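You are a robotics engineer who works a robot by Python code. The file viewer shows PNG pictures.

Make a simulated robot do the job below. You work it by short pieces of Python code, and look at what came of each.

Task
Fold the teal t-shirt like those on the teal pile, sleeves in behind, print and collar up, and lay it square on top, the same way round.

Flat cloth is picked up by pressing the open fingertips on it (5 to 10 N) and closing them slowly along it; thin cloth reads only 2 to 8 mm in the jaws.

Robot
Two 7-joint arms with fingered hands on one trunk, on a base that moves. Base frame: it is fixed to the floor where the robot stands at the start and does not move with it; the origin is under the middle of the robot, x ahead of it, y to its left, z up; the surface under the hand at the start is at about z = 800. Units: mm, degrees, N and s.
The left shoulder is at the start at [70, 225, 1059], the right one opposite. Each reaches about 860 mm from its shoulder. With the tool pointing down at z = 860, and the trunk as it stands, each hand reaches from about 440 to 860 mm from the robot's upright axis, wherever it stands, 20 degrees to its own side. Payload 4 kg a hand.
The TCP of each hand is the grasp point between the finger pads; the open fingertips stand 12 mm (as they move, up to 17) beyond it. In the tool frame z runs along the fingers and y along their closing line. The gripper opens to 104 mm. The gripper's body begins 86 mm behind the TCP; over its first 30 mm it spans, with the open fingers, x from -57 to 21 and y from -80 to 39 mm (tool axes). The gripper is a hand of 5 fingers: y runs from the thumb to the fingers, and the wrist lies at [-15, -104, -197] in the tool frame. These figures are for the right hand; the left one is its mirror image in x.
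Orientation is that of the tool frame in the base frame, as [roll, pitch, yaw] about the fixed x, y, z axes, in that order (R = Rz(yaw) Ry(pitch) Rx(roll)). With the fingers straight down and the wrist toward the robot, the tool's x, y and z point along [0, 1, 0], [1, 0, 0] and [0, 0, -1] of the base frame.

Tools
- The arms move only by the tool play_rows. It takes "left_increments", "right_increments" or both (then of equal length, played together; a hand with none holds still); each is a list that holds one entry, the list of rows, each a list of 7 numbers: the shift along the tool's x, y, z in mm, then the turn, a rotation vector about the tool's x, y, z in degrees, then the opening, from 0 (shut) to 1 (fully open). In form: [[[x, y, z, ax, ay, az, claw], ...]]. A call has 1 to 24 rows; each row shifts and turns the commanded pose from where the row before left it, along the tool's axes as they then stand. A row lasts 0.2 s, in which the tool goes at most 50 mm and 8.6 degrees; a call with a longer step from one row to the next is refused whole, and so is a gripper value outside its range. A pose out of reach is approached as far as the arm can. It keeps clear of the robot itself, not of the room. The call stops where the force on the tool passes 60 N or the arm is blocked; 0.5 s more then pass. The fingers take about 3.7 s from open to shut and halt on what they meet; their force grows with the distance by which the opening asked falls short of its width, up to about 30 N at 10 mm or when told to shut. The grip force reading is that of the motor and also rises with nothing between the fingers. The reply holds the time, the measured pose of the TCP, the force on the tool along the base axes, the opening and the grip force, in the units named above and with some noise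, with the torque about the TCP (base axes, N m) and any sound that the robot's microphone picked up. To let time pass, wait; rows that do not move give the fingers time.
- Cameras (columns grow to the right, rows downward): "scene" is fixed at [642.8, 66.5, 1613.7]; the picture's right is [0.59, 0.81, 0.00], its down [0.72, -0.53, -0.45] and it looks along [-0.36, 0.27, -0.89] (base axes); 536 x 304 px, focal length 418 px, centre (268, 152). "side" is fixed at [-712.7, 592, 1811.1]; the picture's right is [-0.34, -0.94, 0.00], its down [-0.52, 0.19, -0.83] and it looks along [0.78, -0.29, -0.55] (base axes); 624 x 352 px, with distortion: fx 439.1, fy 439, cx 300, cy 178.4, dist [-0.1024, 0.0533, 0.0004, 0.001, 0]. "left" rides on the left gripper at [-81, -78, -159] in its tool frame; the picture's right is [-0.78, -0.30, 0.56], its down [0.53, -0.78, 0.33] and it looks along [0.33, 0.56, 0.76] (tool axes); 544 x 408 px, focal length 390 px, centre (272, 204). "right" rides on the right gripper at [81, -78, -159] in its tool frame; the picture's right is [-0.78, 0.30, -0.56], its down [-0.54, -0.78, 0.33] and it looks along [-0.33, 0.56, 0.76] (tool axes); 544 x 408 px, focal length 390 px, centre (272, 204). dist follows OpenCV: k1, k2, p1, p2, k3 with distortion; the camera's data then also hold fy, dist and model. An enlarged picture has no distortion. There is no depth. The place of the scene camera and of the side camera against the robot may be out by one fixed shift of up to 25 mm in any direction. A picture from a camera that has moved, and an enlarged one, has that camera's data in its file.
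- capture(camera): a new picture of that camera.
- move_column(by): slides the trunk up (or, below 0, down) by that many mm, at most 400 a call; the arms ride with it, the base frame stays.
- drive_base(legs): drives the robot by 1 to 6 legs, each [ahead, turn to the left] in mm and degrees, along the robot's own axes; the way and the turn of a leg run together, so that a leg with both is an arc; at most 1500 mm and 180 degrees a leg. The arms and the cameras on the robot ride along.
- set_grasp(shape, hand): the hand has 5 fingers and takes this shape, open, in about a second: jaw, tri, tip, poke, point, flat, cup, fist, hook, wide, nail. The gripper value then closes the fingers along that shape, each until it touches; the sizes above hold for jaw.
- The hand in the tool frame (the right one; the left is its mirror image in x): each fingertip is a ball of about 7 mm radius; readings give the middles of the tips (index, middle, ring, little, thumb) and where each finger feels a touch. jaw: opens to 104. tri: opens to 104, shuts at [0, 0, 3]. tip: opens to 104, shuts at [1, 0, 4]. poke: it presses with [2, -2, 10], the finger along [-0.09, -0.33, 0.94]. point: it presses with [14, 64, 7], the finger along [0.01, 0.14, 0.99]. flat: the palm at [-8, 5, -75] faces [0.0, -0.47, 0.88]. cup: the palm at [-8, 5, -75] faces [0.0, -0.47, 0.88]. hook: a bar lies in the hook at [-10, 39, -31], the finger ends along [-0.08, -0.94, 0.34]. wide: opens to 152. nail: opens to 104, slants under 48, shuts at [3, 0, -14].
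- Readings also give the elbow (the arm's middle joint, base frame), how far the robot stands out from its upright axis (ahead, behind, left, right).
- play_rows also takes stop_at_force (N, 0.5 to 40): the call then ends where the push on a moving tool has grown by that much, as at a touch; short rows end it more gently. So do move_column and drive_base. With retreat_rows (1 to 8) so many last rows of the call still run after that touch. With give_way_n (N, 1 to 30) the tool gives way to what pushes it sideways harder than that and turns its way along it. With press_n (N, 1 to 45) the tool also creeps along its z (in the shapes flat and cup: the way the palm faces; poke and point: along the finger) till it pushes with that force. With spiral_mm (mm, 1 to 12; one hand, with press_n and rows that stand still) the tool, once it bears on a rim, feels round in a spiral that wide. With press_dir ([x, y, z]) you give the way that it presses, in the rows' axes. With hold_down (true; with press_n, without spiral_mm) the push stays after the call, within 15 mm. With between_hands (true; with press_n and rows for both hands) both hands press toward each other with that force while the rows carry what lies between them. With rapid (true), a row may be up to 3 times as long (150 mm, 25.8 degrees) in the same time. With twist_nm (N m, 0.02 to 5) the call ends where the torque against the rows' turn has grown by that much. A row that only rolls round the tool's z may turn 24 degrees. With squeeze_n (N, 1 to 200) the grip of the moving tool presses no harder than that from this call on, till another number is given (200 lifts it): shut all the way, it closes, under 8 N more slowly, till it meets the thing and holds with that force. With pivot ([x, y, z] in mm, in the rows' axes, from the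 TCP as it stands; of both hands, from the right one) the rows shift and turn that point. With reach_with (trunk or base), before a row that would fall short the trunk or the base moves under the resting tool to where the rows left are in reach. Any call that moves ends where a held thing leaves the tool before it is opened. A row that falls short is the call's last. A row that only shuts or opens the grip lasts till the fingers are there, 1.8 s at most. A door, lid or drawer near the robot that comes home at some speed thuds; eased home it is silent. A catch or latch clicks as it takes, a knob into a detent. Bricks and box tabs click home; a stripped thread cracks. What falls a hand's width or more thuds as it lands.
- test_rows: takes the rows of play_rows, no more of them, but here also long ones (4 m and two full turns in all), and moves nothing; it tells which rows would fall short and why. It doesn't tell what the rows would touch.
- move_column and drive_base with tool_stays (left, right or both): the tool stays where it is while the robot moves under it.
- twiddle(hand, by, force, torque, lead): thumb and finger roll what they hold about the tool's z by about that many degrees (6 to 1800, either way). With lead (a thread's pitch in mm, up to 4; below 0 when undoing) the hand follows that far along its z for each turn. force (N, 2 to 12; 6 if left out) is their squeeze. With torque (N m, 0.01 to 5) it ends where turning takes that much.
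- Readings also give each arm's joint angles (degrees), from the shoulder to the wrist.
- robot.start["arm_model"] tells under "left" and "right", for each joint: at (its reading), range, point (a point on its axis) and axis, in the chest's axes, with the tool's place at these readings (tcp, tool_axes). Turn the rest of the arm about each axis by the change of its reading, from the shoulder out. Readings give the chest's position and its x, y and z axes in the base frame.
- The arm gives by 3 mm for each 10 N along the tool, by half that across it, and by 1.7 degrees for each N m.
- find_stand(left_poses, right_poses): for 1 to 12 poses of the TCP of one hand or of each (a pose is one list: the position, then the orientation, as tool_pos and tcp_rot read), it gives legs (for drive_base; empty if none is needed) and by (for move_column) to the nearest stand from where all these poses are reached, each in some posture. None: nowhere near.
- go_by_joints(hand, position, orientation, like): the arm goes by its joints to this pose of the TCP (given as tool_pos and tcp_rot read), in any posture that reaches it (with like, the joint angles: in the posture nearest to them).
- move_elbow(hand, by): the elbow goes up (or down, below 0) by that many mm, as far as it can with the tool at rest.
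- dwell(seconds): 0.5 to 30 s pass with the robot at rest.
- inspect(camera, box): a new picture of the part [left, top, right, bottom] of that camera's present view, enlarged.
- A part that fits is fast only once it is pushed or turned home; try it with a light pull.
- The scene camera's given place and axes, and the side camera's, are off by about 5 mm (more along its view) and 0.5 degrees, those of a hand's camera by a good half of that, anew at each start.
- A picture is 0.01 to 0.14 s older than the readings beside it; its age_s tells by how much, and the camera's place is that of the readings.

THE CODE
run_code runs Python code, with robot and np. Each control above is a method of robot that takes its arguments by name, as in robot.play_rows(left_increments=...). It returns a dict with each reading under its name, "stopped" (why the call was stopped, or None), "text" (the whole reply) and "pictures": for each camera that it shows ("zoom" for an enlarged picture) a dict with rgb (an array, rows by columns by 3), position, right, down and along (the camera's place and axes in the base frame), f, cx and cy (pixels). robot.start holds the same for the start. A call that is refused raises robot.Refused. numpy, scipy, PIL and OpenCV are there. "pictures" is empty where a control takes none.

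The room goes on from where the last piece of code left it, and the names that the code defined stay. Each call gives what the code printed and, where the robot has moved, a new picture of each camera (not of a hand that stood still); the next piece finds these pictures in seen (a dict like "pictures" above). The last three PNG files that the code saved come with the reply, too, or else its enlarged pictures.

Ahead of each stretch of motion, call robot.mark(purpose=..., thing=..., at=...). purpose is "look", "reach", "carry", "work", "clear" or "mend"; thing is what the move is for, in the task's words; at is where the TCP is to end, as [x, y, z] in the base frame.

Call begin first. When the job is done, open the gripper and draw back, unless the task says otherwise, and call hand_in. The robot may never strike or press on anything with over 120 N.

Request:
begin()

```text
The code runs in /workdir/runs/start0.
time: 0.0
left_tool_pos: [422.3, 441.2, 1070.6]
left_tcp_rot: [-180.0, 0.0, 90.0]
left_ft_force: [0.0, 0.0, 0.0]
left_ft_torque: [0.0, 0.0, 0.0]
left_finger_gap: 103.7
left_grasp_force: 0.1
left_shape: jaw
left_fingertips: [[-6.0, 58.4, 2.8], [11.5, 59.0, 3.9], [28.1, 59.4, 0.0], [43.2, 57.6, -18.6], [0.1, -58.3, 2.2]]
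left_joint angles: [19.1, 94.8, 17.6, 110.5, 94.2, -88.1, 21.9]
left_elbow: [77.0, 553.0, 1097.0]
right_tool_pos: [590.8, 31.0, 1030.4]
right_tcp_rot: [180.0, 0.0, 90.0]
right_ft_force: [0.0, 0.0, 0.0]
right_ft_torque: [0.0, 0.0, 0.0]
right_finger_gap: 103.7
right_grasp_force: 0.0
right_shape: jaw
right_fingertips: [[6.0, 58.3, 3.0], [-11.1, 58.5, 4.5], [-27.8, 58.6, -0.6], [-43.2, 56.9, -18.8], [0.2, -58.8, 1.6]]
right_joint angles: [101.7, 10.1, -75.7, 82.0, -116.1, 95.2, -112.4]
right_elbow: [390.0, -264.0, 1131.0]
trunk travel left (down, up): [-554.0, 386.0]
robot x, y, heading: [3.2, 1.0, 0.0]
stands out: [670.0, 270.0, 620.0, 330.0]
chest position: [0.2, 0.2, 1059.4]
chest axes: [[1.0, 0.0, -0.0002], [0.0, 1.0, -0.0002], [0.0002, 0.0002, 1.0]]
at 0 s; pictures: scene, right, left, side
```

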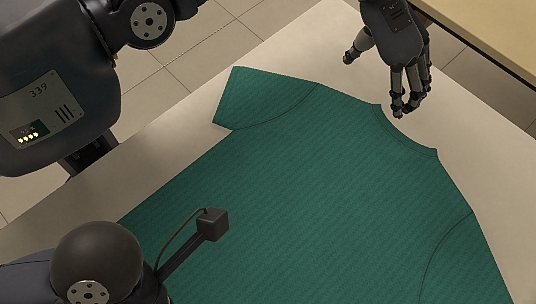

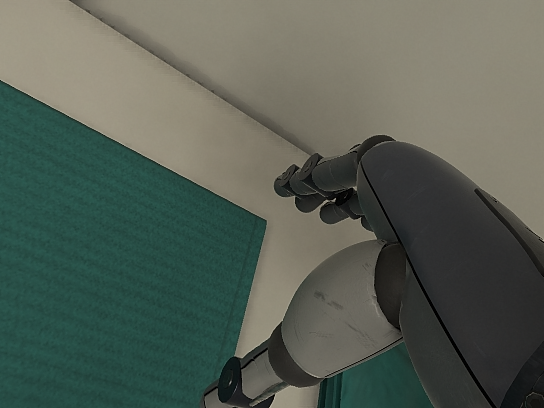

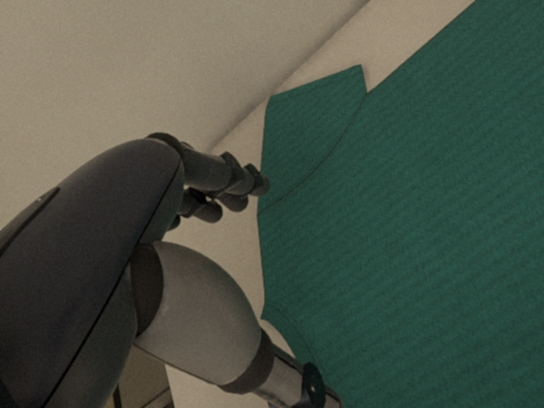

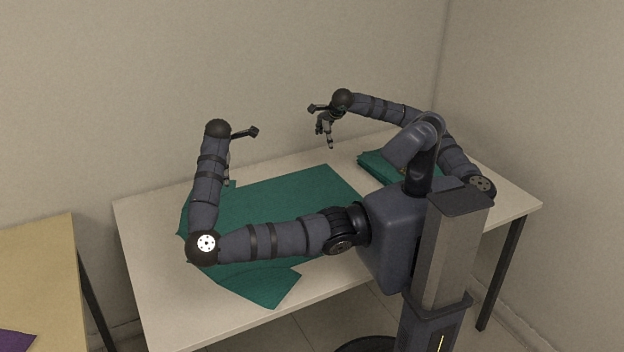

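```python
import json
print(robot.start.keys())
print(robot.start['arm_model'])
for k,v in robot.start['pictures'].items():
    print(k,{a:b for a,b in v.items() if a!='rgb'})
from PIL import Image
r=robot.inspect(camera='side',box=[330,110,480,210])
print({a:b for a,b in r['pictures']['zoom'].items() if a!='rgb'})
r=robot.inspect(camera='side',box=[140,130,400,330])
r=robot.inspect(camera='side',box=[0,190,200,352])
```

```text
dict_keys(['stopped', 'text', 'time', 'left_tool_pos', 'left_tcp_rot', 'left_ft_force', 'left_ft_torque', 'left_finger_gap', 'left_grasp_force', 'left_shape', 'left_fingertips', 'left_joint angles', 'left_elbow', 'right_tool_pos', 'right_tcp_rot', 'right_ft_force', 'right_ft_torque', 'right_finger_gap', 'right_grasp_force', 'right_shape', 'right_fingertips', 'right_joint angles', 'right_elbow', 'trunk travel left (down, up)', 'robot x, y, heading', 'stands out', 'chest position', 'chest axes', 'pictures', 'arm_model'])
{'left': {'at': [19.13, 94.8, 17.65, 110.55, 94.18, -88.13, 21.95], 'range': [[-66.0, 170.0], [-23.0, 147.0], [-147.0, 147.0], [2.0, 144.0], [-164.0, 164.0], [-115.0, 115.0], [-172.0, 172.0]], 'point': [[69.8, 154.8, 0.1], [69.8, 224.8, 0.1], [67.1, 323.4, 8.0], [76.8, 553.1, 38.2], [157.3, 534.5, 96.7], [317.5, 455.8, 208.8], [350.6, 455.8, 164.9]], 'axis': [[0.0, -1.0, -0.0002], [0.9447, -0.0001, 0.3278], [0.0274, -0.9965, -0.0793], [0.5977, 0.0799, -0.7977], [-0.7599, 0.3736, -0.5319], [-0.2984, -0.9275, -0.2252], [-0.602, -0.0002, 0.7985]], 'slides': [False, False, False, False, False, False, False], 'tcp': [422.0, 440.8, 11.6], 'tool_axes': [[-0.0001, 1.0, 0.0002], [1.0, 0.0001, 0.0002], [0.0002, 0.0002, -1.0]]}, 'right': {'at': [101.71, 10.06, -75.66, 82.02, -116.07, 95.23, -112.43], 'range': [[-66.0, 170.0], [-23.0, 147.0],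 [-147.0, 147.0], [2.0, 144.0], [-164.0, 164.0], [-115.0, 115.0], [-172.0, 172.0]], 'point': [[69.8, -155.2, 0.0], [69.8, -225.2, 0.0], [165.3, -242.5, 19.8], [390.3, -263.8, 71.6], [433.7, -178.6, 104.7], [486.0, 15.4, 168.4], [519.1, 15.5, 124.5]], 'axis': [[0.0, -1.0, -0.0002], [0.2031, 0.0002, -0.9791], [0.9641, -0.1747, 0.2], [-0.2392, -0.2441, 0.9398], [0.248, 0.9204, 0.3022], [-0.7382, 0.3816, -0.5563], [0.6022, 0.0009, -0.7984]], 'slides': [False, False, False, False, False, False, False], 'tcp': [590.5, 30.6, -28.8], 'tool_axes': [[-0.0005, 1.0, 0.0007], [1.0, 0.0005, 0.0004], [0.0004, 0.0007, -1.0]]}}
scene {'position': array([ 642.8,   66.5, 1613.7]), 'right': array([0.5912, 0.8065, 0.    ]), 'down': array([ 0.7193, -0.5273, -0.4522]), 'along': array([-0.3647,  0.2674, -0.8919]), 'f': 417.6, 'cx': 268.0, 'cy': 152.0, 'age_s': 0.114}
right {'position': array([ 512.5,  112.3, 1190.4]), 'right': array([ 0.2967, -0.7763,  0.5563]), 'down': array([-0.7772, -0.5347, -0.3315]), 'along': array([ 0.5547, -0.334 , -0.7621]), 'f': 390.2, 'cx': 272.0, 'cy': 204.0, 'age_s': 0.125}
left {'position': array([ 344. ,  358.5, 1228.7]), 'right': array([-0.2972, -0.7762, -0.556 ]), 'down': array([-0.7772,  0.535 , -0.3313]), 'along': array([ 0.5546,  0.3337, -0.7624]), 'f': 390.2, 'cx': 272.0, 'cy': 204.0, 'age_s': 0.12}
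side {'position': array([-712.7,  592. , 1811.1]), 'right': array([-0.3427, -0.9395,  0.    ]), 'down': array([-0.5209,  0.19  , -0.8322]), 'along': array([ 0.7818, -0.2852, -0.5544]), 'f': 439.1, 'cx': 300.0, 'cy': 178.4, 'fy': 439.0, 'dist': array([-0.1024,  0.0533,  0.0004,  0.001 ,  0.    ]), 'model': 'radial', 'age_s': 0.136}
{'position': array([-712.7,  592. , 1811.1]), 'right': array([-0.3427, -0.9395,  0.    ]), 'down': array([-0.5209,  0.19  , -0.8322]), 'along': array([ 0.7818, -0.2852, -0.5544]), 'f': 1511.5, 'cx': -54.9, 'cy': 239.7, 'age_s': 0.136}
at 0 s; pictures: 002_zoom.png, 003_zoom.png, 004_zoom.png
```

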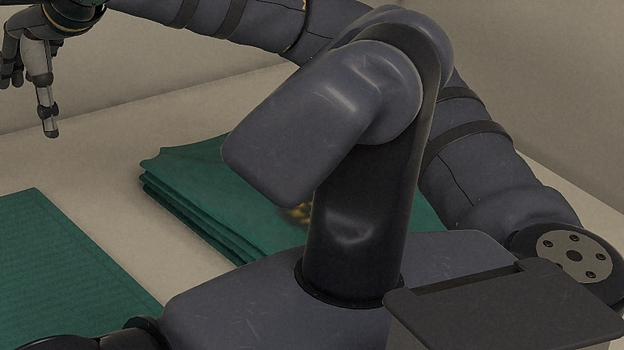

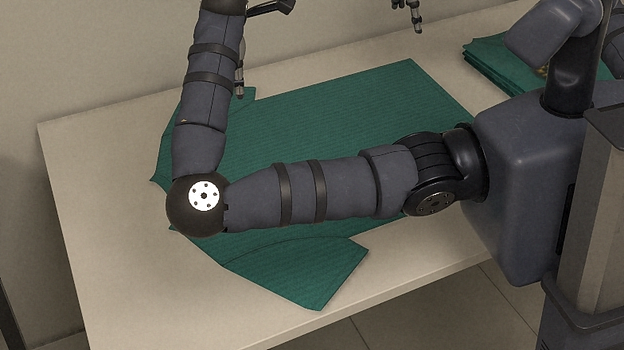

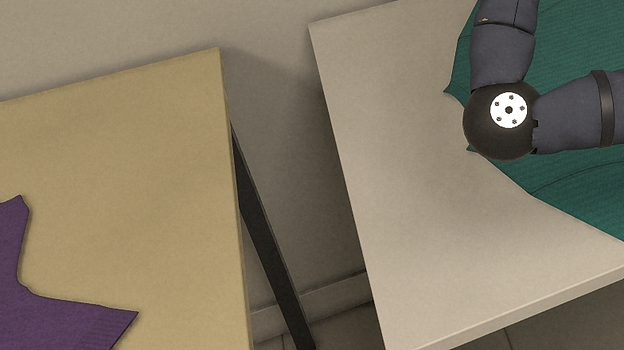

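```python
import cv2
def proj(c,P):
    P=np.asarray(P,float)
    d=P-np.asarray(c['position'])
    x=d@np.asarray(c['right']);y=d@np.asarray(c['down']);z=d@np.asarray(c['along'])
    x=x/z;y=y/z
    if 'dist' in c and c['dist'] is not None:
        k1,k2,p1,p2,k3=c['dist']; r2=x*x+y*y
        rad=1+k1*r2+k2*r2*r2+k3*r2**3
        x,y=x*rad+2*p1*x*y+p2*(r2+2*x*x), y*rad+p1*(r2+2*y*y)+2*p2*x*y
    return np.stack([c['cx']+c['f']*x,c['cy']+c.get('fy',c['f'])*y],-1),z
def ray(c,u,v):
    x=(u-c['cx'])/c['f'];y=(v-c['cy'])/c.get('fy',c['f'])
    if 'dist' in c and c['dist'] is not None:
        p=cv2.undistortPoints(np.array([[[x,y]]],float),np.eye(3),np.array(c['dist']))
        x,y=p[0,0]
    d=x*np.asarray(c['right'])+y*np.asarray(c['down'])+np.asarray(c['along'])
    return d/np.linalg.norm(d)
def bp(c,u,v,z=800):
    d=ray(c,u,v);p=np.asarray(c['position'])
    return p+d*(z-p[2])/d[2]
def ortho(c,z=800,xr=(50,950),yr=(-800,800),s=1.0,grid=100):
    # picture: up=+x, left=+y
    xs=np.arange(xr[1],xr[0],-1/s);ys=np.arange(yr[1],yr[0],-1/s)
    X,Y=np.meshgrid(xs,ys,indexing='ij')
    uv,zz=proj(c,np.stack([X,Y,np.full_like(X,z)],-1))
    uv[zz<1]=-10
    im=cv2.remap(np.ascontiguousarray(c['rgb']),uv[...,0].astype('f4'),uv[...,1].astype('f4'),cv2.INTER_CUBIC)
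    if grid:
        im0=im.copy()
        for x in range(int(np.ceil(xr[0]/grid))*grid,xr[1],grid):
            r=int(round((xr[1]-x)*s));cv2.line(im,(0,r),(im.shape[1],r),(255,255,0),1)
        for y in range(int(np.ceil(yr[0]/grid))*grid,yr[1],grid):
            r=int(round((yr[1]-y)*s));cv2.line(im,(r,0),(r,im.shape[0]),(255,255,0),1)
        im=cv2.addWeighted(im,0.3,im0,0.7,0)
        for x in range(int(np.ceil(xr[0]/grid))*grid,xr[1],grid):
            r=int(round((xr[1]-x)*s));cv2.putText(im,str(x),(2,r-2),0,0.4,(255,255,0),1)
        for y in range(int(np.ceil(yr[0]/grid))*grid,yr[1],grid):
            r=int(round((yr[1]-y)*s));cv2.putText(im,str(y),(r+2,12),0,0.4,(255,255,0),1)
    return im
def save(im,n): Image.fromarray(im).save(n)
P0=robot.start['pictures']
save(ortho(P0['scene'],xr=(0,1000),yr=(-300,800)),'a.png')
save(ortho(P0['side'],xr=(0,1000),yr=(-900,800),s=0.8),'b.png')
save(np.maximum(ortho(P0['left'],xr=(0,1000),yr=(-900,800),s=0.8),ortho(P0['right'],xr=(0,1000),yr=(-900,800),s=0.8)),'c.png')
```

```text
at 0 s; pictures: a.png, b.png, c.png
```

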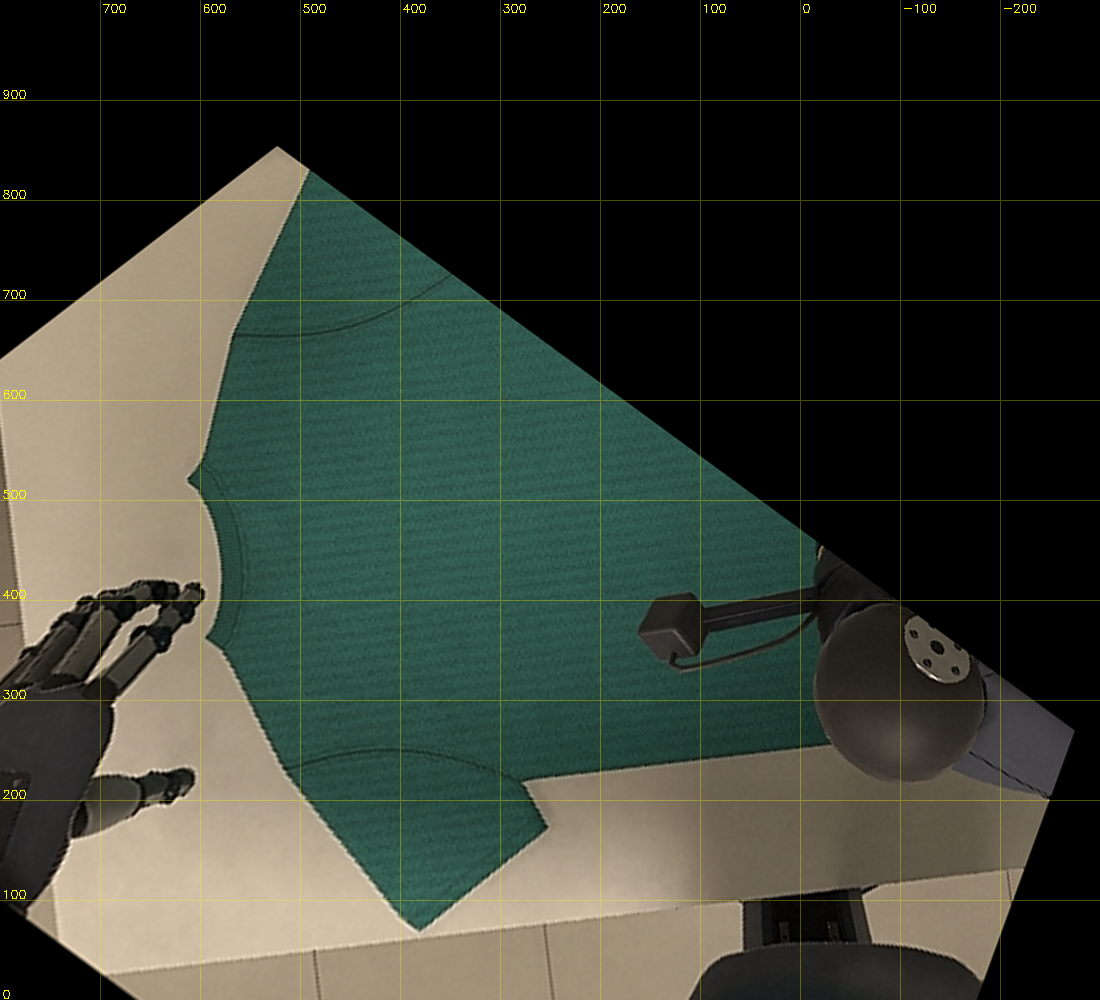

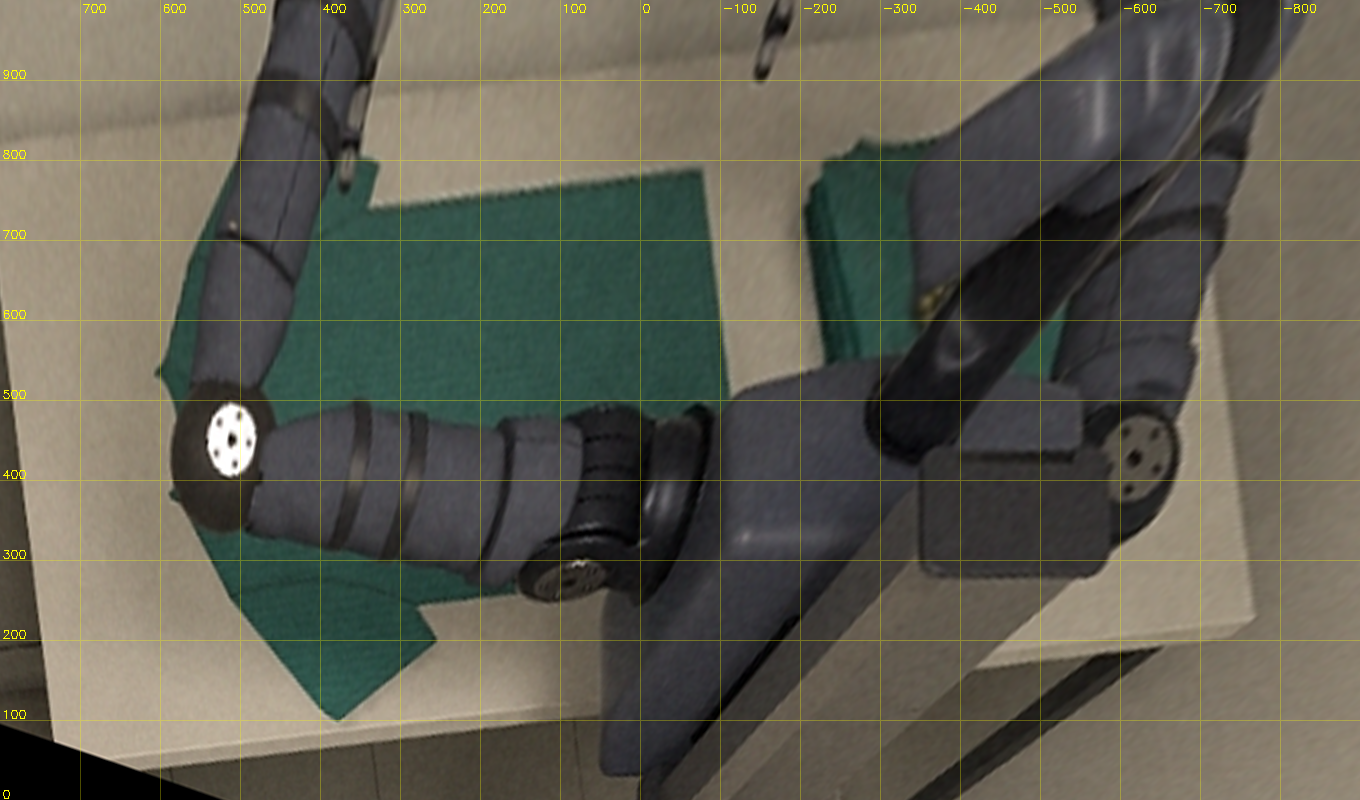

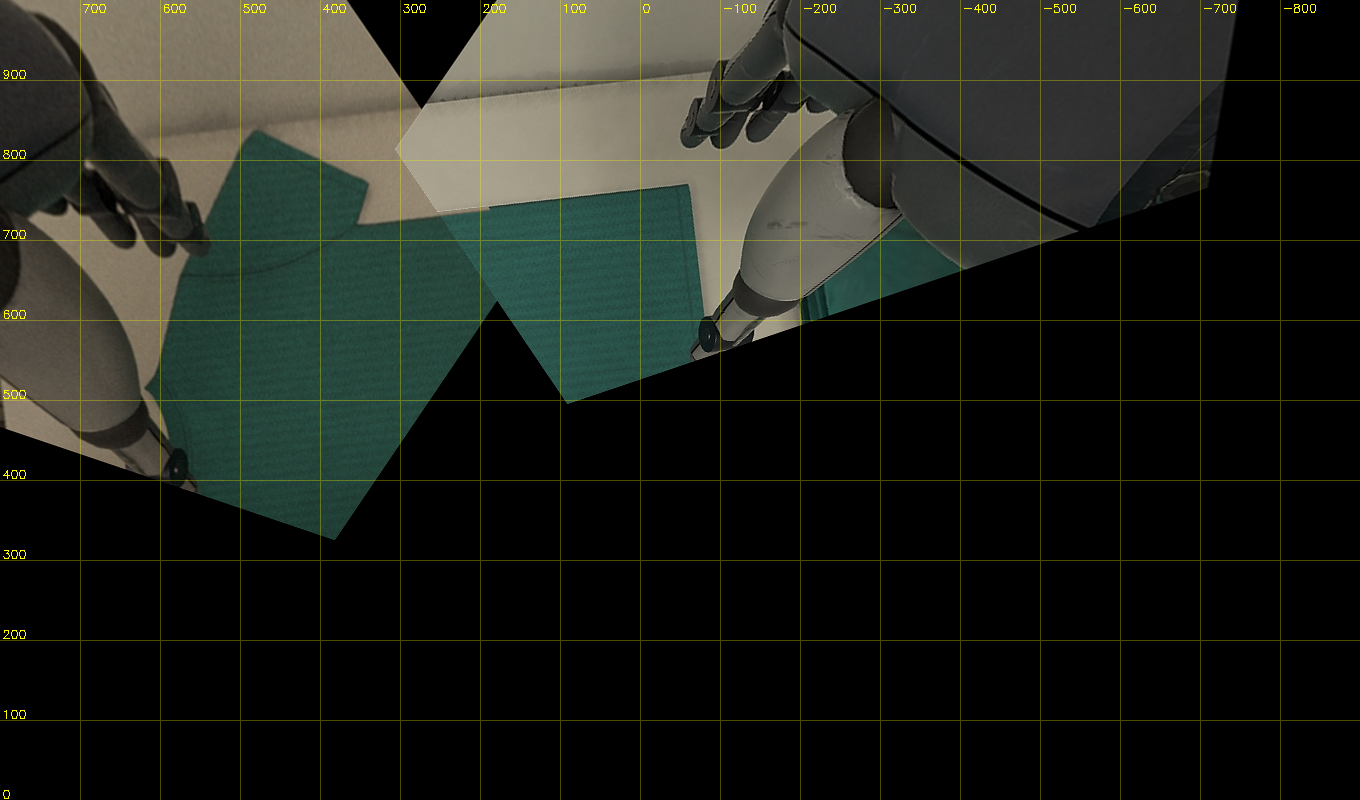

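```python
Z={}
def zoom(cam,box):
    r=robot.inspect(camera=cam,box=box); return r['pictures']['zoom']
Z['p1']=zoom('side',[345,135,449,194])
Z['p2']=zoom('right',[300,320,420,408])
Z['p3']=zoom('right',[454,300,544,408])
```

```text
at 0 s; pictures: 005_zoom.png, 006_zoom.png, 007_zoom.png
```

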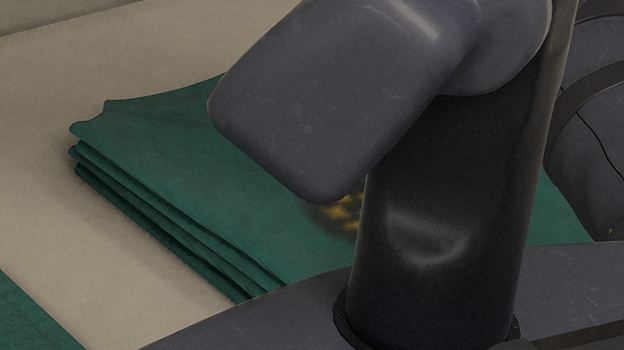

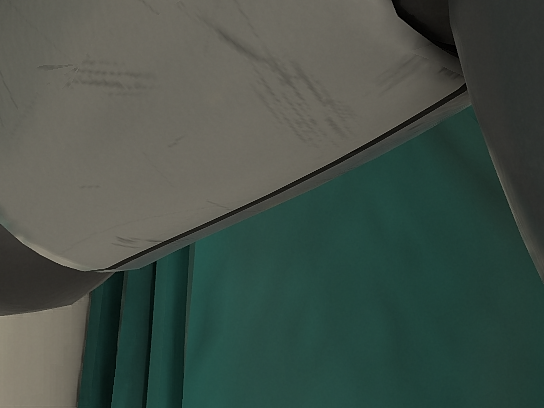

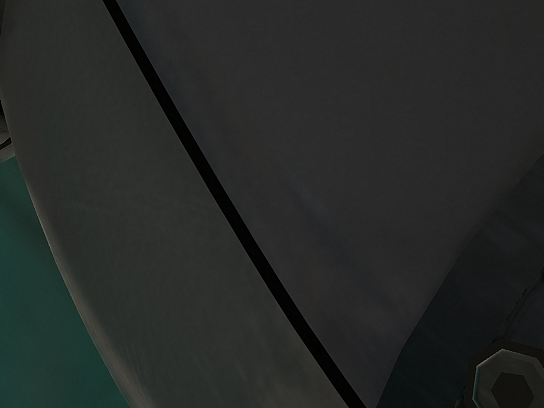

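```python
SZ={'scene':(536,304),'side':(624,352),'left':(544,408),'right':(544,408)}
def tiles(cam,n=2,box=None):
    W,H=SZ[cam]; out=[]
    l,t,r_,b=box if box else (0,0,W,H)
    w=(r_-l)/n;h=(b-t)/n
    for i in range(n):
        for j in range(n):
            bx=[max(0,l+i*w-4),max(0,t+j*h-4),min(W,l+(i+1)*w+4),min(H,t+(j+1)*h+4)]
            out.append(zoom(cam,[int(round(q)) for q in bx]))
    return out
TH=np.radians(7.0)
U=np.array([np.cos(TH),np.sin(TH),0]);V=np.array([-np.sin(TH),np.cos(TH),0]);ZZ=np.array([0,0,1.])
def T2B(u,v,z=800): return np.multiply.outer(u,U)+np.multiply.outer(v,V)+np.multiply.outer(z,ZZ)
def B2T(p): p=np.asarray(p,float); return np.array([p@U,p@V,p[...,2]]).T
def orthoT(cs,z=800,ur=(50,950),vr=(-650,650),s=1.0,grid=50,shift=(0,0,0),gain=1.3):
    if isinstance(cs,dict): cs=[cs]
    us=ur[1]-np.arange(int((ur[1]-ur[0])*s))/s;vs=vr[1]-np.arange(int((vr[1]-vr[0])*s))/s
    A,B=np.meshgrid(us,vs,indexing='ij')
    P=T2B(A,B,np.full_like(A,z))-np.asarray(shift)
    im=np.zeros(A.shape+(3,),np.uint8)
    for c in cs:
        uv,zz=proj(c,P); h,w=c['rgb'].shape[:2]
        uv=uv-0.5
        m=(zz>1)&(uv[...,0]>=1)&(uv[...,0]<w-2)&(uv[...,1]>=1)&(uv[...,1]<h-2)
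        t=cv2.remap(np.ascontiguousarray(c['rgb']),uv[...,0].astype('f4'),uv[...,1].astype('f4'),cv2.INTER_CUBIC)
        im[m]=t[m]
    im=np.clip(im.astype(float)*gain,0,255).astype(np.uint8)
    if grid:
        im0=im.copy()
        xs=range(int(np.ceil(ur[0]/grid))*grid,ur[1],grid);ys=range(int(np.ceil(vr[0]/grid))*grid,vr[1],grid)
        for x in xs:
            r=int(round((ur[1]-x)*s));cv2.line(im,(0,r),(im.shape[1],r),(255,255,0),1)
        for y in ys:
            r=int(round((vr[1]-y)*s));cv2.line(im,(r,0),(r,im.shape[0]),(255,255,0),1)
        im=cv2.addWeighted(im,0.22,im0,0.78,0)
        for x in xs:
            r=int(round((ur[1]-x)*s));cv2.putText(im,str(x),(2,r-2),0,0.38,(255,60,60),1)
        for y in ys:
            r=int(round((vr[1]-y)*s));cv2.putText(im,str(y),(r+2,12),0,0.38,(255,60,60),1)
    return im
T0={'scene':tiles('scene',2),'left':tiles('left',2),'right':tiles('right',2),'side':tiles('side',4,(100,110,560,352))}
save(orthoT(T0['scene'],vr=(-250,700),s=1.2),'a.png')
save(orthoT(T0['side'],vr=(-700,650),s=1.1),'b.png')
save(orthoT(T0['left']+T0['right'],ur=(350,950),vr=(-450,650),s=1.3),'c.png')
```

```text
at 0 s; pictures: a.png, b.png, c.png
```

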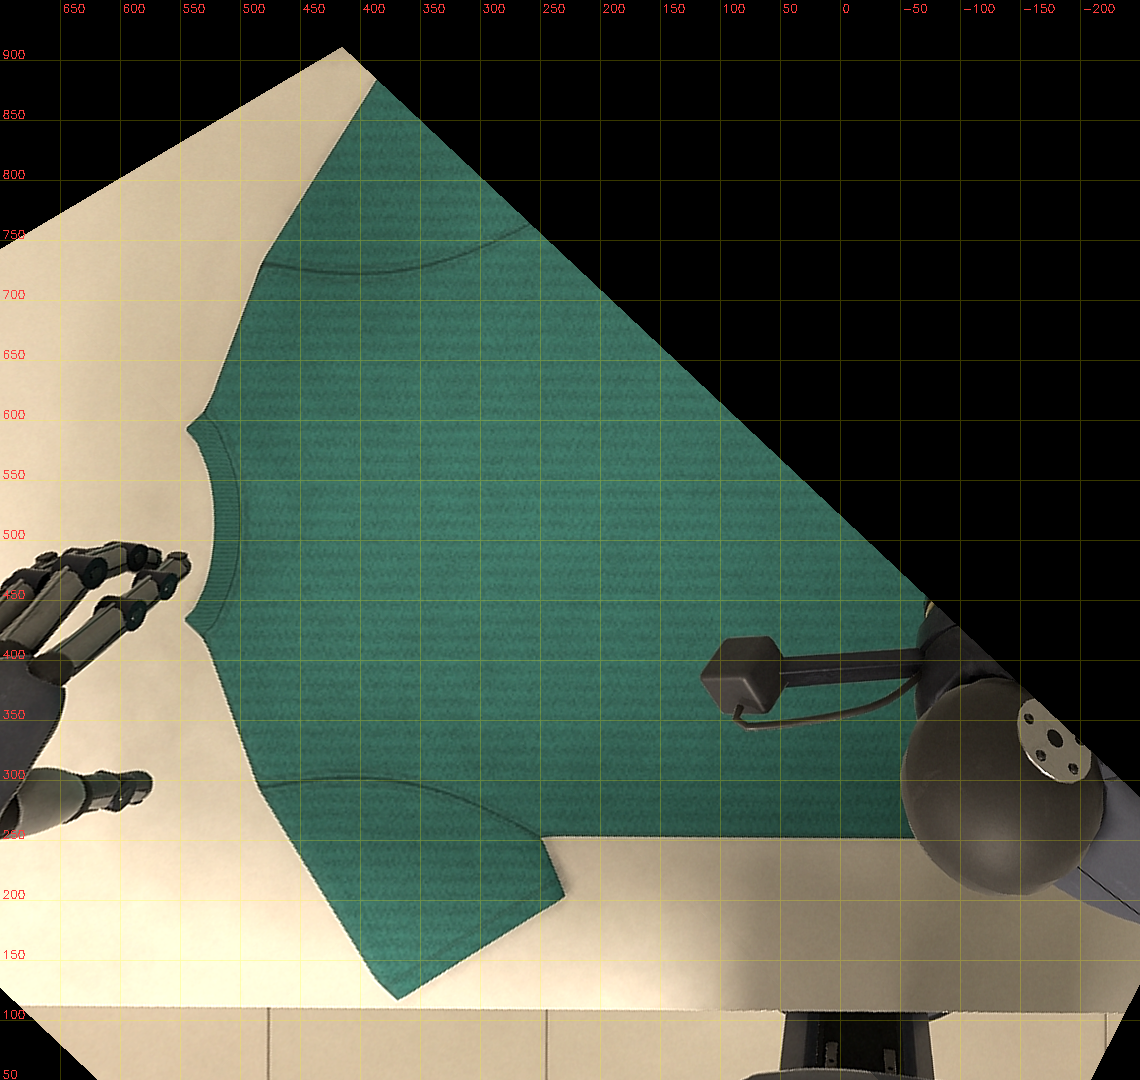

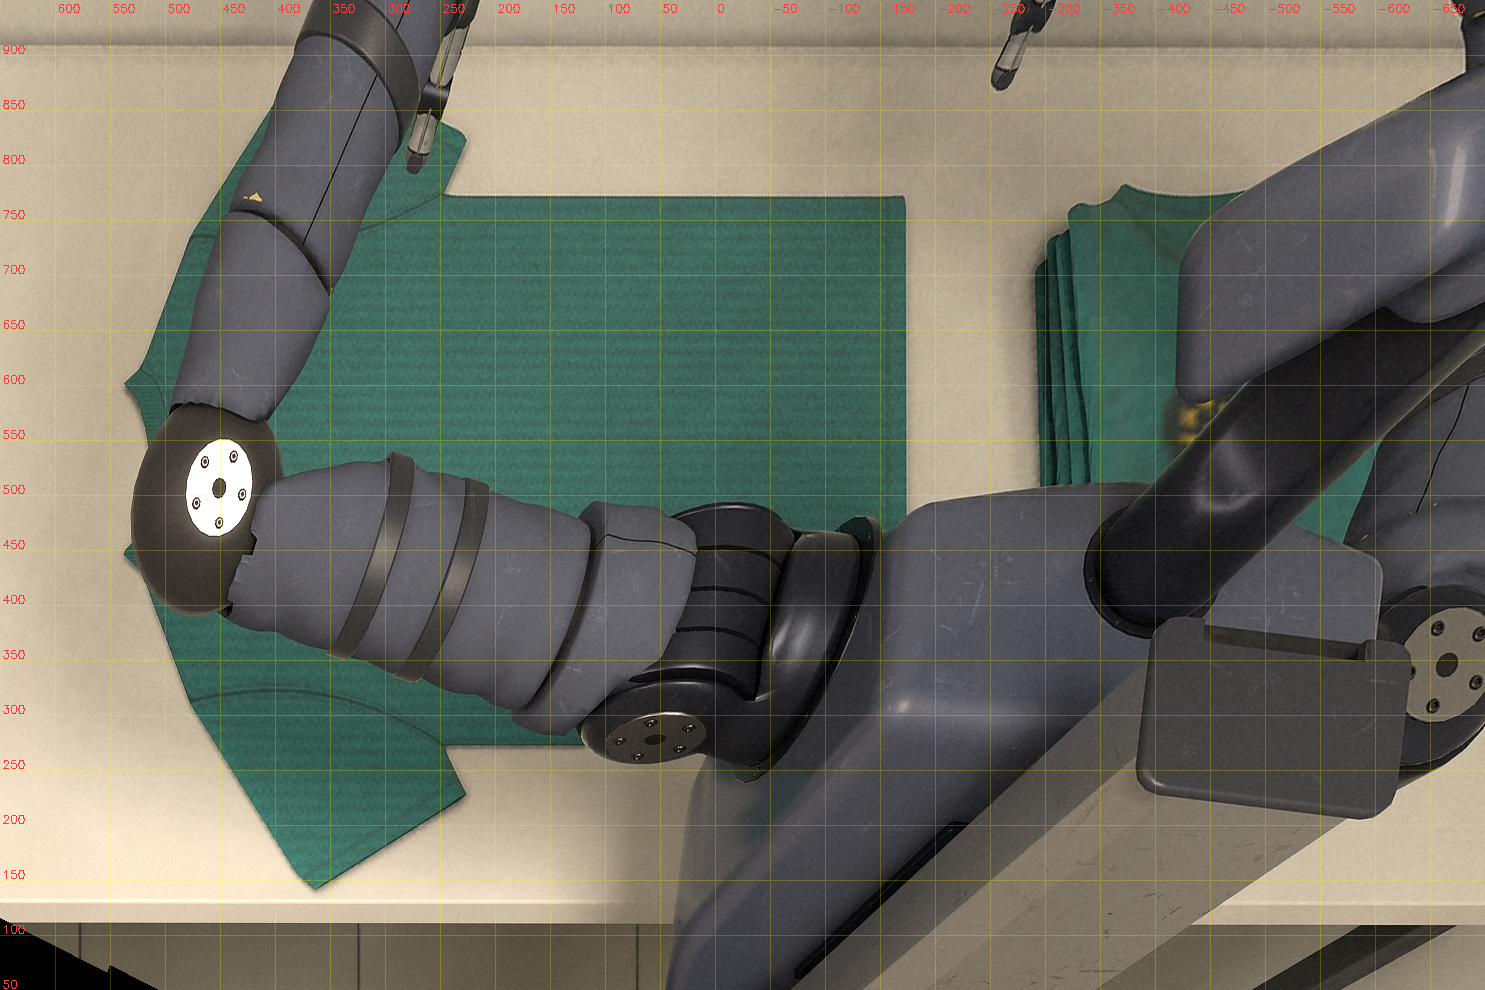

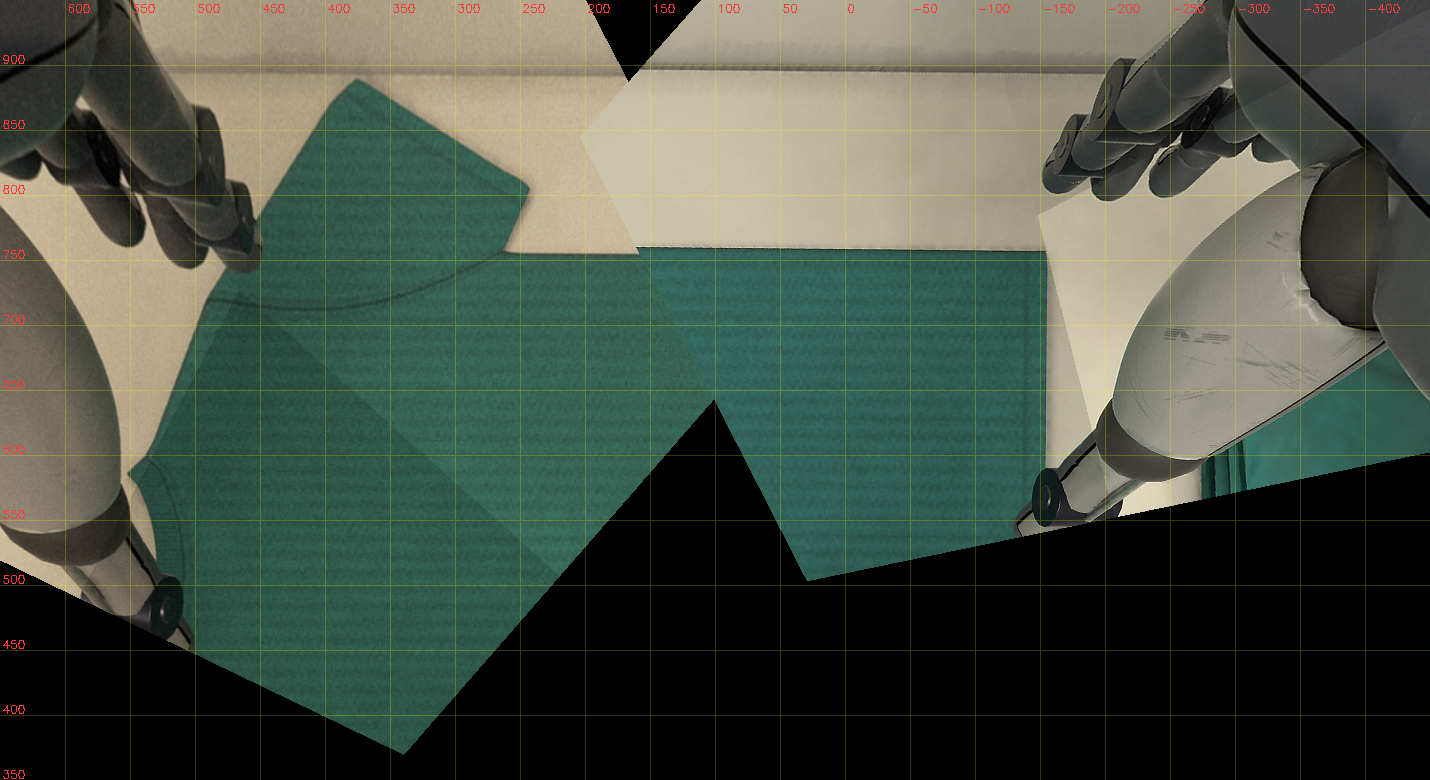

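```python
from scipy.spatial.transform import Rotation as Rot
from scipy.optimize import least_squares
AM=robot.start['arm_model']
def fk(h,q):
    m=AM[h];R=np.eye(3);t=np.zeros(3);pts=[]
    for i in range(7):
        a=np.array(m['axis'][i]);a/=np.linalg.norm(a);p=np.array(m['point'][i])
        pts.append(R@p+t)
        Ri=Rot.from_rotvec(a*np.radians(q[i]-m['at'][i])).as_matrix()
        t=R@(p-Ri@p)+t;R=R@Ri
    return R@np.array(m['tcp'])+t,R@np.array(m['tool_axes']).T,np.array(pts)
R0=np.array([[0,1,0],[1,0,0],[0,0,-1.]])
def Rz(a): return Rot.from_euler('z',a,degrees=True).as_matrix()
def Ry(a): return Rot.from_euler('y',a,degrees=True).as_matrix()
def Rx(a): return Rot.from_euler('x',a,degrees=True).as_matrix()
def RT(yaw=0,pitch=0,roll=0):
    # tool orientation in base frame; yaw from table's u; pitch>0: fingers point ahead (to finger side); roll>0: fingers point to hand's left
    return Rz(7+yaw)@Ry(-pitch)@Rx(roll)@R0
def rpy(R): return Rot.from_matrix(R).as_euler('xyz',degrees=True)
def ik(h,p,R,q0,marg=3):
    rg=np.array(AM[h]['range']);lo=rg[:,0]+marg;hi=rg[:,1]-marg
    q0=np.clip(q0,lo+.01,hi-.01)
    def f(q):
        pp,RR,_=fk(h,q)
        return np.r_[pp-p,Rot.from_matrix(RR@R.T).as_rotvec()*200,(q-q0)*0.01]
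    s=least_squares(f,q0,bounds=(lo,hi),max_nfev=60)
    return s.x,np.linalg.norm(s.fun[:6])
def inchest(stand,pT,R):
    # stand: u,v,heading(T),chest z
    c=T2B(stand[0],stand[1],stand[3]);Rc=Rz(7+stand[2])
    return Rc.T@(T2B(*pT)-c),Rc.T@R
def chk(h,stand,poses,q0=None):
    q=np.array(AM[h]['at']) if q0 is None else q0
    for pT,R in poses:
        p,Rr=inchest(stand,pT,R);q,e=ik(h,p,Rr,q)
        print(h,pT,'err %.0f'%e,np.round(q),'elb',np.round(fk(h,q)[2][3]))
    return q
for h in ('left','right'):
    p,R,pts=fk(h,AM[h]['at']);print(h,np.round(R.T@(pts-p).T).T.tolist())
for st in [(-215,100,0,1059),(-200,100,0,1200),(-150,100,0,1250)]:
    print(st)
    chk('left',st,[((165,350,815),RT()),((376,350,1000),RT()),((587,350,830),RT())])
    chk('right',st,[((285,-130,815),RT()),((376,-130,900),RT()),((467,-130,830),RT(0,-25))])
def pose(pT,R): return list(map(float,np.r_[T2B(*pT),rpy(R)]))
print(robot.find_stand(left_poses=[pose((165,350,815),RT()),pose((376,350,1000),RT()),pose((587,350,830),RT())],right_poses=[pose((285,-130,815),RT()),pose((467,-130,830),RT())])['text'])
print(robot.find_stand(left_poses=[pose((845,350,815),RT()),pose((640,350,1000),RT()),pose((435,350,830),RT())],right_poses=[pose((735,-130,815),RT()),pose((545,-130,830),RT())])['text'])
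z=zoom('side',[330,170,520,352])
z=zoom('scene',[0,0,220,220])
```

```text
left [[-286.0, -352.0, 11.0], [-216.0, -352.0, 11.0], [-117.0, -355.0, 4.0], [112.0, -345.0, -27.0], [94.0, -265.0, -85.0], [15.0, -104.0, -197.0], [15.0, -71.0, -153.0]]
right [[-186.0, -521.0, -29.0], [-256.0, -521.0, -29.0], [-273.0, -425.0, -49.0], [-294.0, -200.0, -101.0], [-209.0, -157.0, -134.0], [-15.0, -104.0, -197.0], [-15.0, -71.0, -153.0]]
(-215, 100, 0, 1059)
left (165, 350, 815) err 27 [ 54.  76. -61. 141.  52. -76.  65.] elb [153. 541. -49.]
left (376, 350, 1000) err 0 [ 84.  49. -57. 100.  64. -93.  43.] elb [299. 462. -12.]
left (587, 350, 830) err 0 [ 81.  16. -63.  29.  58. -57.  12.] elb [389. 300. -42.]
right (285, -130, 815) err 0 [  80.   63.  -88.  125. -132.   72. -111.] elb [ 235. -510.  -29.]
right (376, -130, 900) err 0 [  89.   53.  -82.  106. -118.   75. -125.] elb [ 284. -477.   -1.]
right (467, -130, 830) err 0 [  85.   25.  -79.   48. -104.   82. -157.] elb [ 377. -345.  -22.]
(-200, 100, 0, 1200)
left (165, 350, 815) err 0 [-15.  49. -17. 137.  13. -72.  46.] elb [  29.  471. -217.]
left (376, 350, 1000) err 0 [ 42.  34. -21. 109.  33. -99.  28.] elb [ 269.  402. -195.]
left (587, 350, 830) err 0 [ 66.   8. -29.  19.  28. -46.   2.] elb [ 377.  262. -116.]
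right (285, -130, 815) err 0 [  64.   59.  -97.  118. -155.   60. -100.] elb [ 236. -499.  -82.]
right (376, -130, 900) err 0 [  76.   54.  -91.  107. -135.   62. -115.] elb [ 275. -480.  -50.]
right (467, -130, 830) err 0 [  72.   24.  -81.   46. -108.   69. -157.] elb [ 366. -341.  -91.]
(-150, 100, 0, 1250)
left (165, 350, 815) err 0 [-27.  52. -21. 136.  -0. -61.  55.] elb [ -10.  479. -195.]
left (376, 350, 1000) err 0 [ 30.  40. -22. 119.  33. -94.  35.] elb [ 214.  432. -213.]
left (587, 350, 830) err 0 [ 50.  16. -32.  45.  27. -51.  13.] elb [ 326.  306. -192.]
right (285, -130, 815) err 12 [  38.   60.  -76.  119. -161.   61. -107.] elb [ 186. -501. -141.]
right (376, -130, 900) err 0 [  51.   56.  -70.  114. -147.   66. -117.] elb [ 230. -488. -122.]
right (467, -130, 830) err 0 [  58.   30.  -66.   61. -123.   72. -151.] elb [ 326. -372. -149.]
legs: []
by: 200.0
legs: [[0.0, -26.6], [167.7, 0.0], [0.0, 26.6]]
by: 0.0
at 0 s; pictures: scene, side, 038_zoom.png, 039_zoom.png
```

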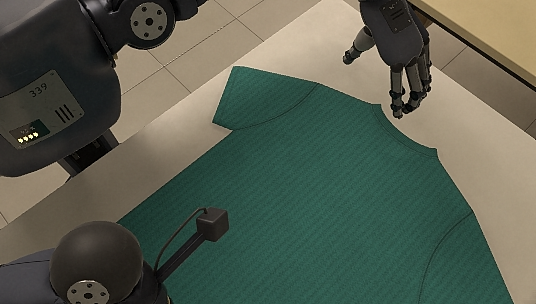

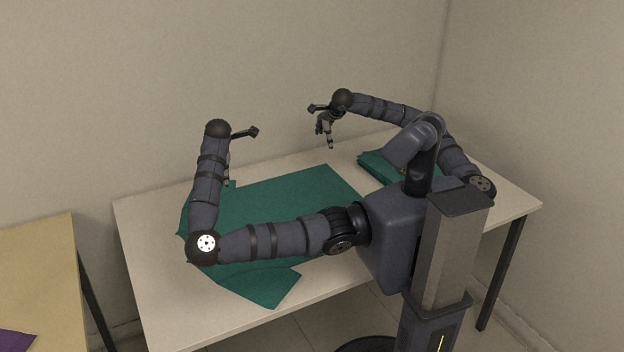

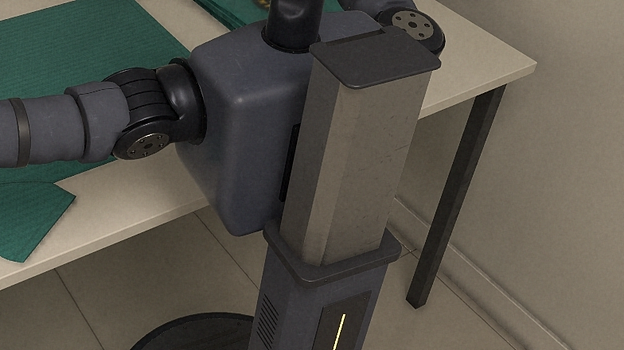

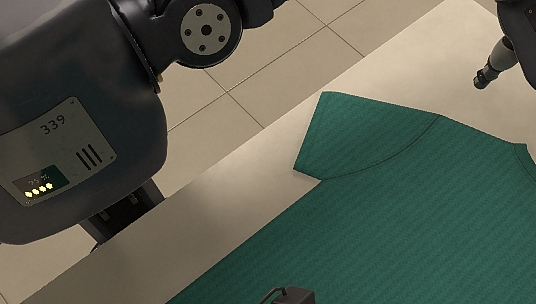

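```python
def brief(r):
    print('t',r['time'],'stopped',r['stopped'])
    for h in ('left','right'):
        if h+'_tool_pos' in r:
            R=Rot.from_euler('xyz',r[h+'_tcp_rot'],degrees=True).as_matrix()
            e=Rot.from_matrix(Rz(-7)@R@R0.T).as_euler('ZYX',degrees=True)*[1,-1,1]
            print(h,'T',np.round(B2T(r[h+'_tool_pos']),1),'ypr',np.round(e,1),'F',r[h+'_ft_force'],'gap',r[h+'_finger_gap'],'grip',r[h+'_grasp_force'],'q',np.round(r[h+'_joint angles']).tolist())
    b=r['robot x, y, heading'];print('base T',np.round(B2T([b[0],b[1],0])[:2],1),round(b[2]-7,1),'chest z',r['chest position'][2])
S=dict(robot.start)
def upd(r,show=True):
    global S
    S.update({k:v for k,v in r.items() if k!='pictures'})
    if show: brief(S)
    return r
chk('left',(-190,24,-7,1200),[((172,355,815),RT()),((378,355,1000),RT()),((590,355,830),RT())])
chk('right',(-190,24,-7,1200),[((295,-130,815),RT()),((378,-130,900),RT()),((460,-130,830),RT(0,-20))])
robot.mark(purpose='reach',thing='near sleeve and hem corner of the teal t-shirt',at=T2B(180,355,815).tolist())
r=upd(robot.drive_base(legs=[[-195,0]]))
print(r['text'])
Z['p4']=zoom('side',[345,135,465,203])
```

```text
left (172, 355, 815) err 0 [ -5.  98. -51. 135.  -3. -43. 104.] elb [ 85. 554.  32.]
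left (378, 355, 1000) err 0 [-26. 130.   0. 112.  74. -25.  66.] elb [181. 477. 183.]
left (590, 355, 830) err 101 [-63. 144.  10.  79.  46.  -6. 102.] elb [318. 416. 105.]
right (295, -130, 815) err 0 [  66.   38.  -97.  112. -154.   69.  -98.] elb [ 318. -412. -113.]
right (378, -130, 900) err 0 [  76.   33.  -90.  101. -137.   68. -110.] elb [ 348. -390.  -68.]
right (460, -130, 830) err 0 [  72.   11.  -82.   49. -116.   67. -146.] elb [ 383. -266.  -99.]
t 1.9 stopped None
left T [ 276.   412.3 1071.2] ypr [-6.7  0.1  0. ] F [1.0, -0.1, -0.6] gap 103.7 grip 0.0 q [19.0, 95.0, 18.0, 110.0, 94.0, -88.0, 22.0]
right T [ 395.4  -14.8 1031.1] ypr [-6.7  0.1  0. ] F [-0.9, -1.2, -1.9] gap 103.7 grip 0.2 q [102.0, 10.0, -76.0, 82.0, -116.0, 95.0, -112.0]
base T [-194.3   22.6] -6.7 chest z 1059.4
time: 1.9
left_tool_pos: [223.7, 442.9, 1071.2]
left_tcp_rot: [179.9, 0.0, 90.3]
left_ft_force: [1.0, -0.1, -0.6]
left_ft_torque: [-0.15, 0.14, 0.1]
left_finger_gap: 103.7
left_grasp_force: 0.0
left_shape: jaw
left_fingertips: [[-6.0, 58.4, 2.8], [11.5, 59.0, 3.9], [28.1, 59.4, 0.0], [43.2, 57.6, -18.6], [0.1, -58.3, 2.2]]
left_joint angles: [19.1, 94.8, 17.6, 110.5, 94.2, -88.1, 21.9]
left_elbow: [-121.0, 553.0, 1098.0]
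right_tool_pos: [394.3, 33.5, 1031.1]
right_tcp_rot: [179.9, 0.0, 90.3]
right_ft_force: [-0.9, -1.2, -1.9]
right_ft_torque: [0.41, -0.31, 0.1]
right_finger_gap: 103.7
right_grasp_force: 0.2
right_shape: jaw
right_fingertips: [[6.0, 58.3, 3.0], [-11.1, 58.5, 4.5], [-27.8, 58.6, -0.6], [-43.2, 56.9, -18.8], [0.2, -58.8, 1.6]]
right_joint angles: [101.7, 10.1, -75.7, 82.0, -116.1, 95.2, -112.4]
right_elbow: [197.0, -262.0, 1131.0]
trunk travel left (down, up): [-554.0, 386.0]
robot x, y, heading: [-195.6, -1.2, 0.3]
stands out: [670.0, 270.0, 620.0, 330.0]
chest position: [-196.2, -0.2, 1059.4]
chest axes: [[1.0, 0.005, 0.0011], [-0.005, 1.0, -0.0002], [-0.0011, 0.0002, 1.0]]
at 2 s; pictures: scene, right, left, side, 042_zoom.png
```

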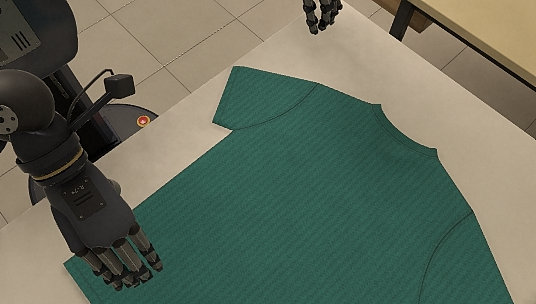

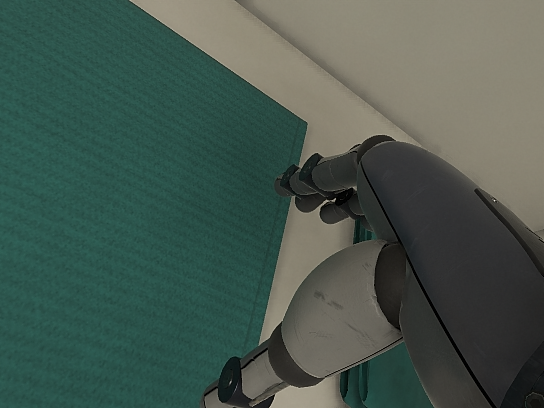

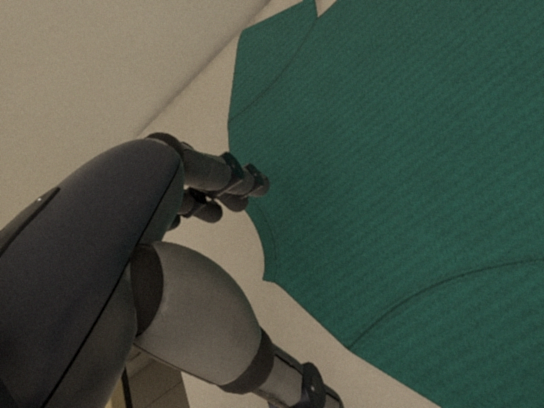

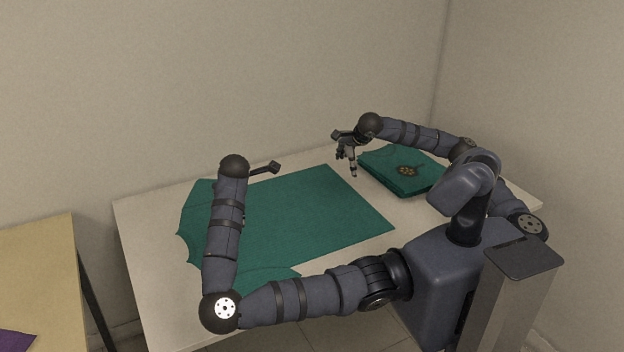

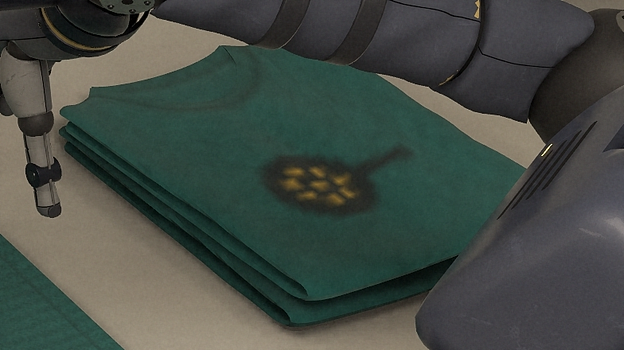

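```python
T1={'left':tiles('left',2),'right':tiles('right',2),'side':tiles('side',4,(100,110,560,352)),'scene':tiles('scene',2)}
Z['p5']=zoom('side',[352,140,456,199])
Z['p6']=zoom('side',[372,160,436,204])
Z['r1']=zoom('right',[320,200,430,290]);Z['r2']=zoom('right',[320,330,430,408])
save(orthoT([Z['p4'],Z['p5']],z=845,ur=(300,800),vr=(-620,-220),s=2.2,grid=20,gain=1.6),'a.png')
save(orthoT(T1['left']+T1['right'],ur=(200,950),vr=(-450,650),s=1.3),'c.png')
save(orthoT(T1['side'],vr=(-700,650),s=1.1),'b.png')
```

```text
at 2 s; pictures: a.png, c.png, b.png
```

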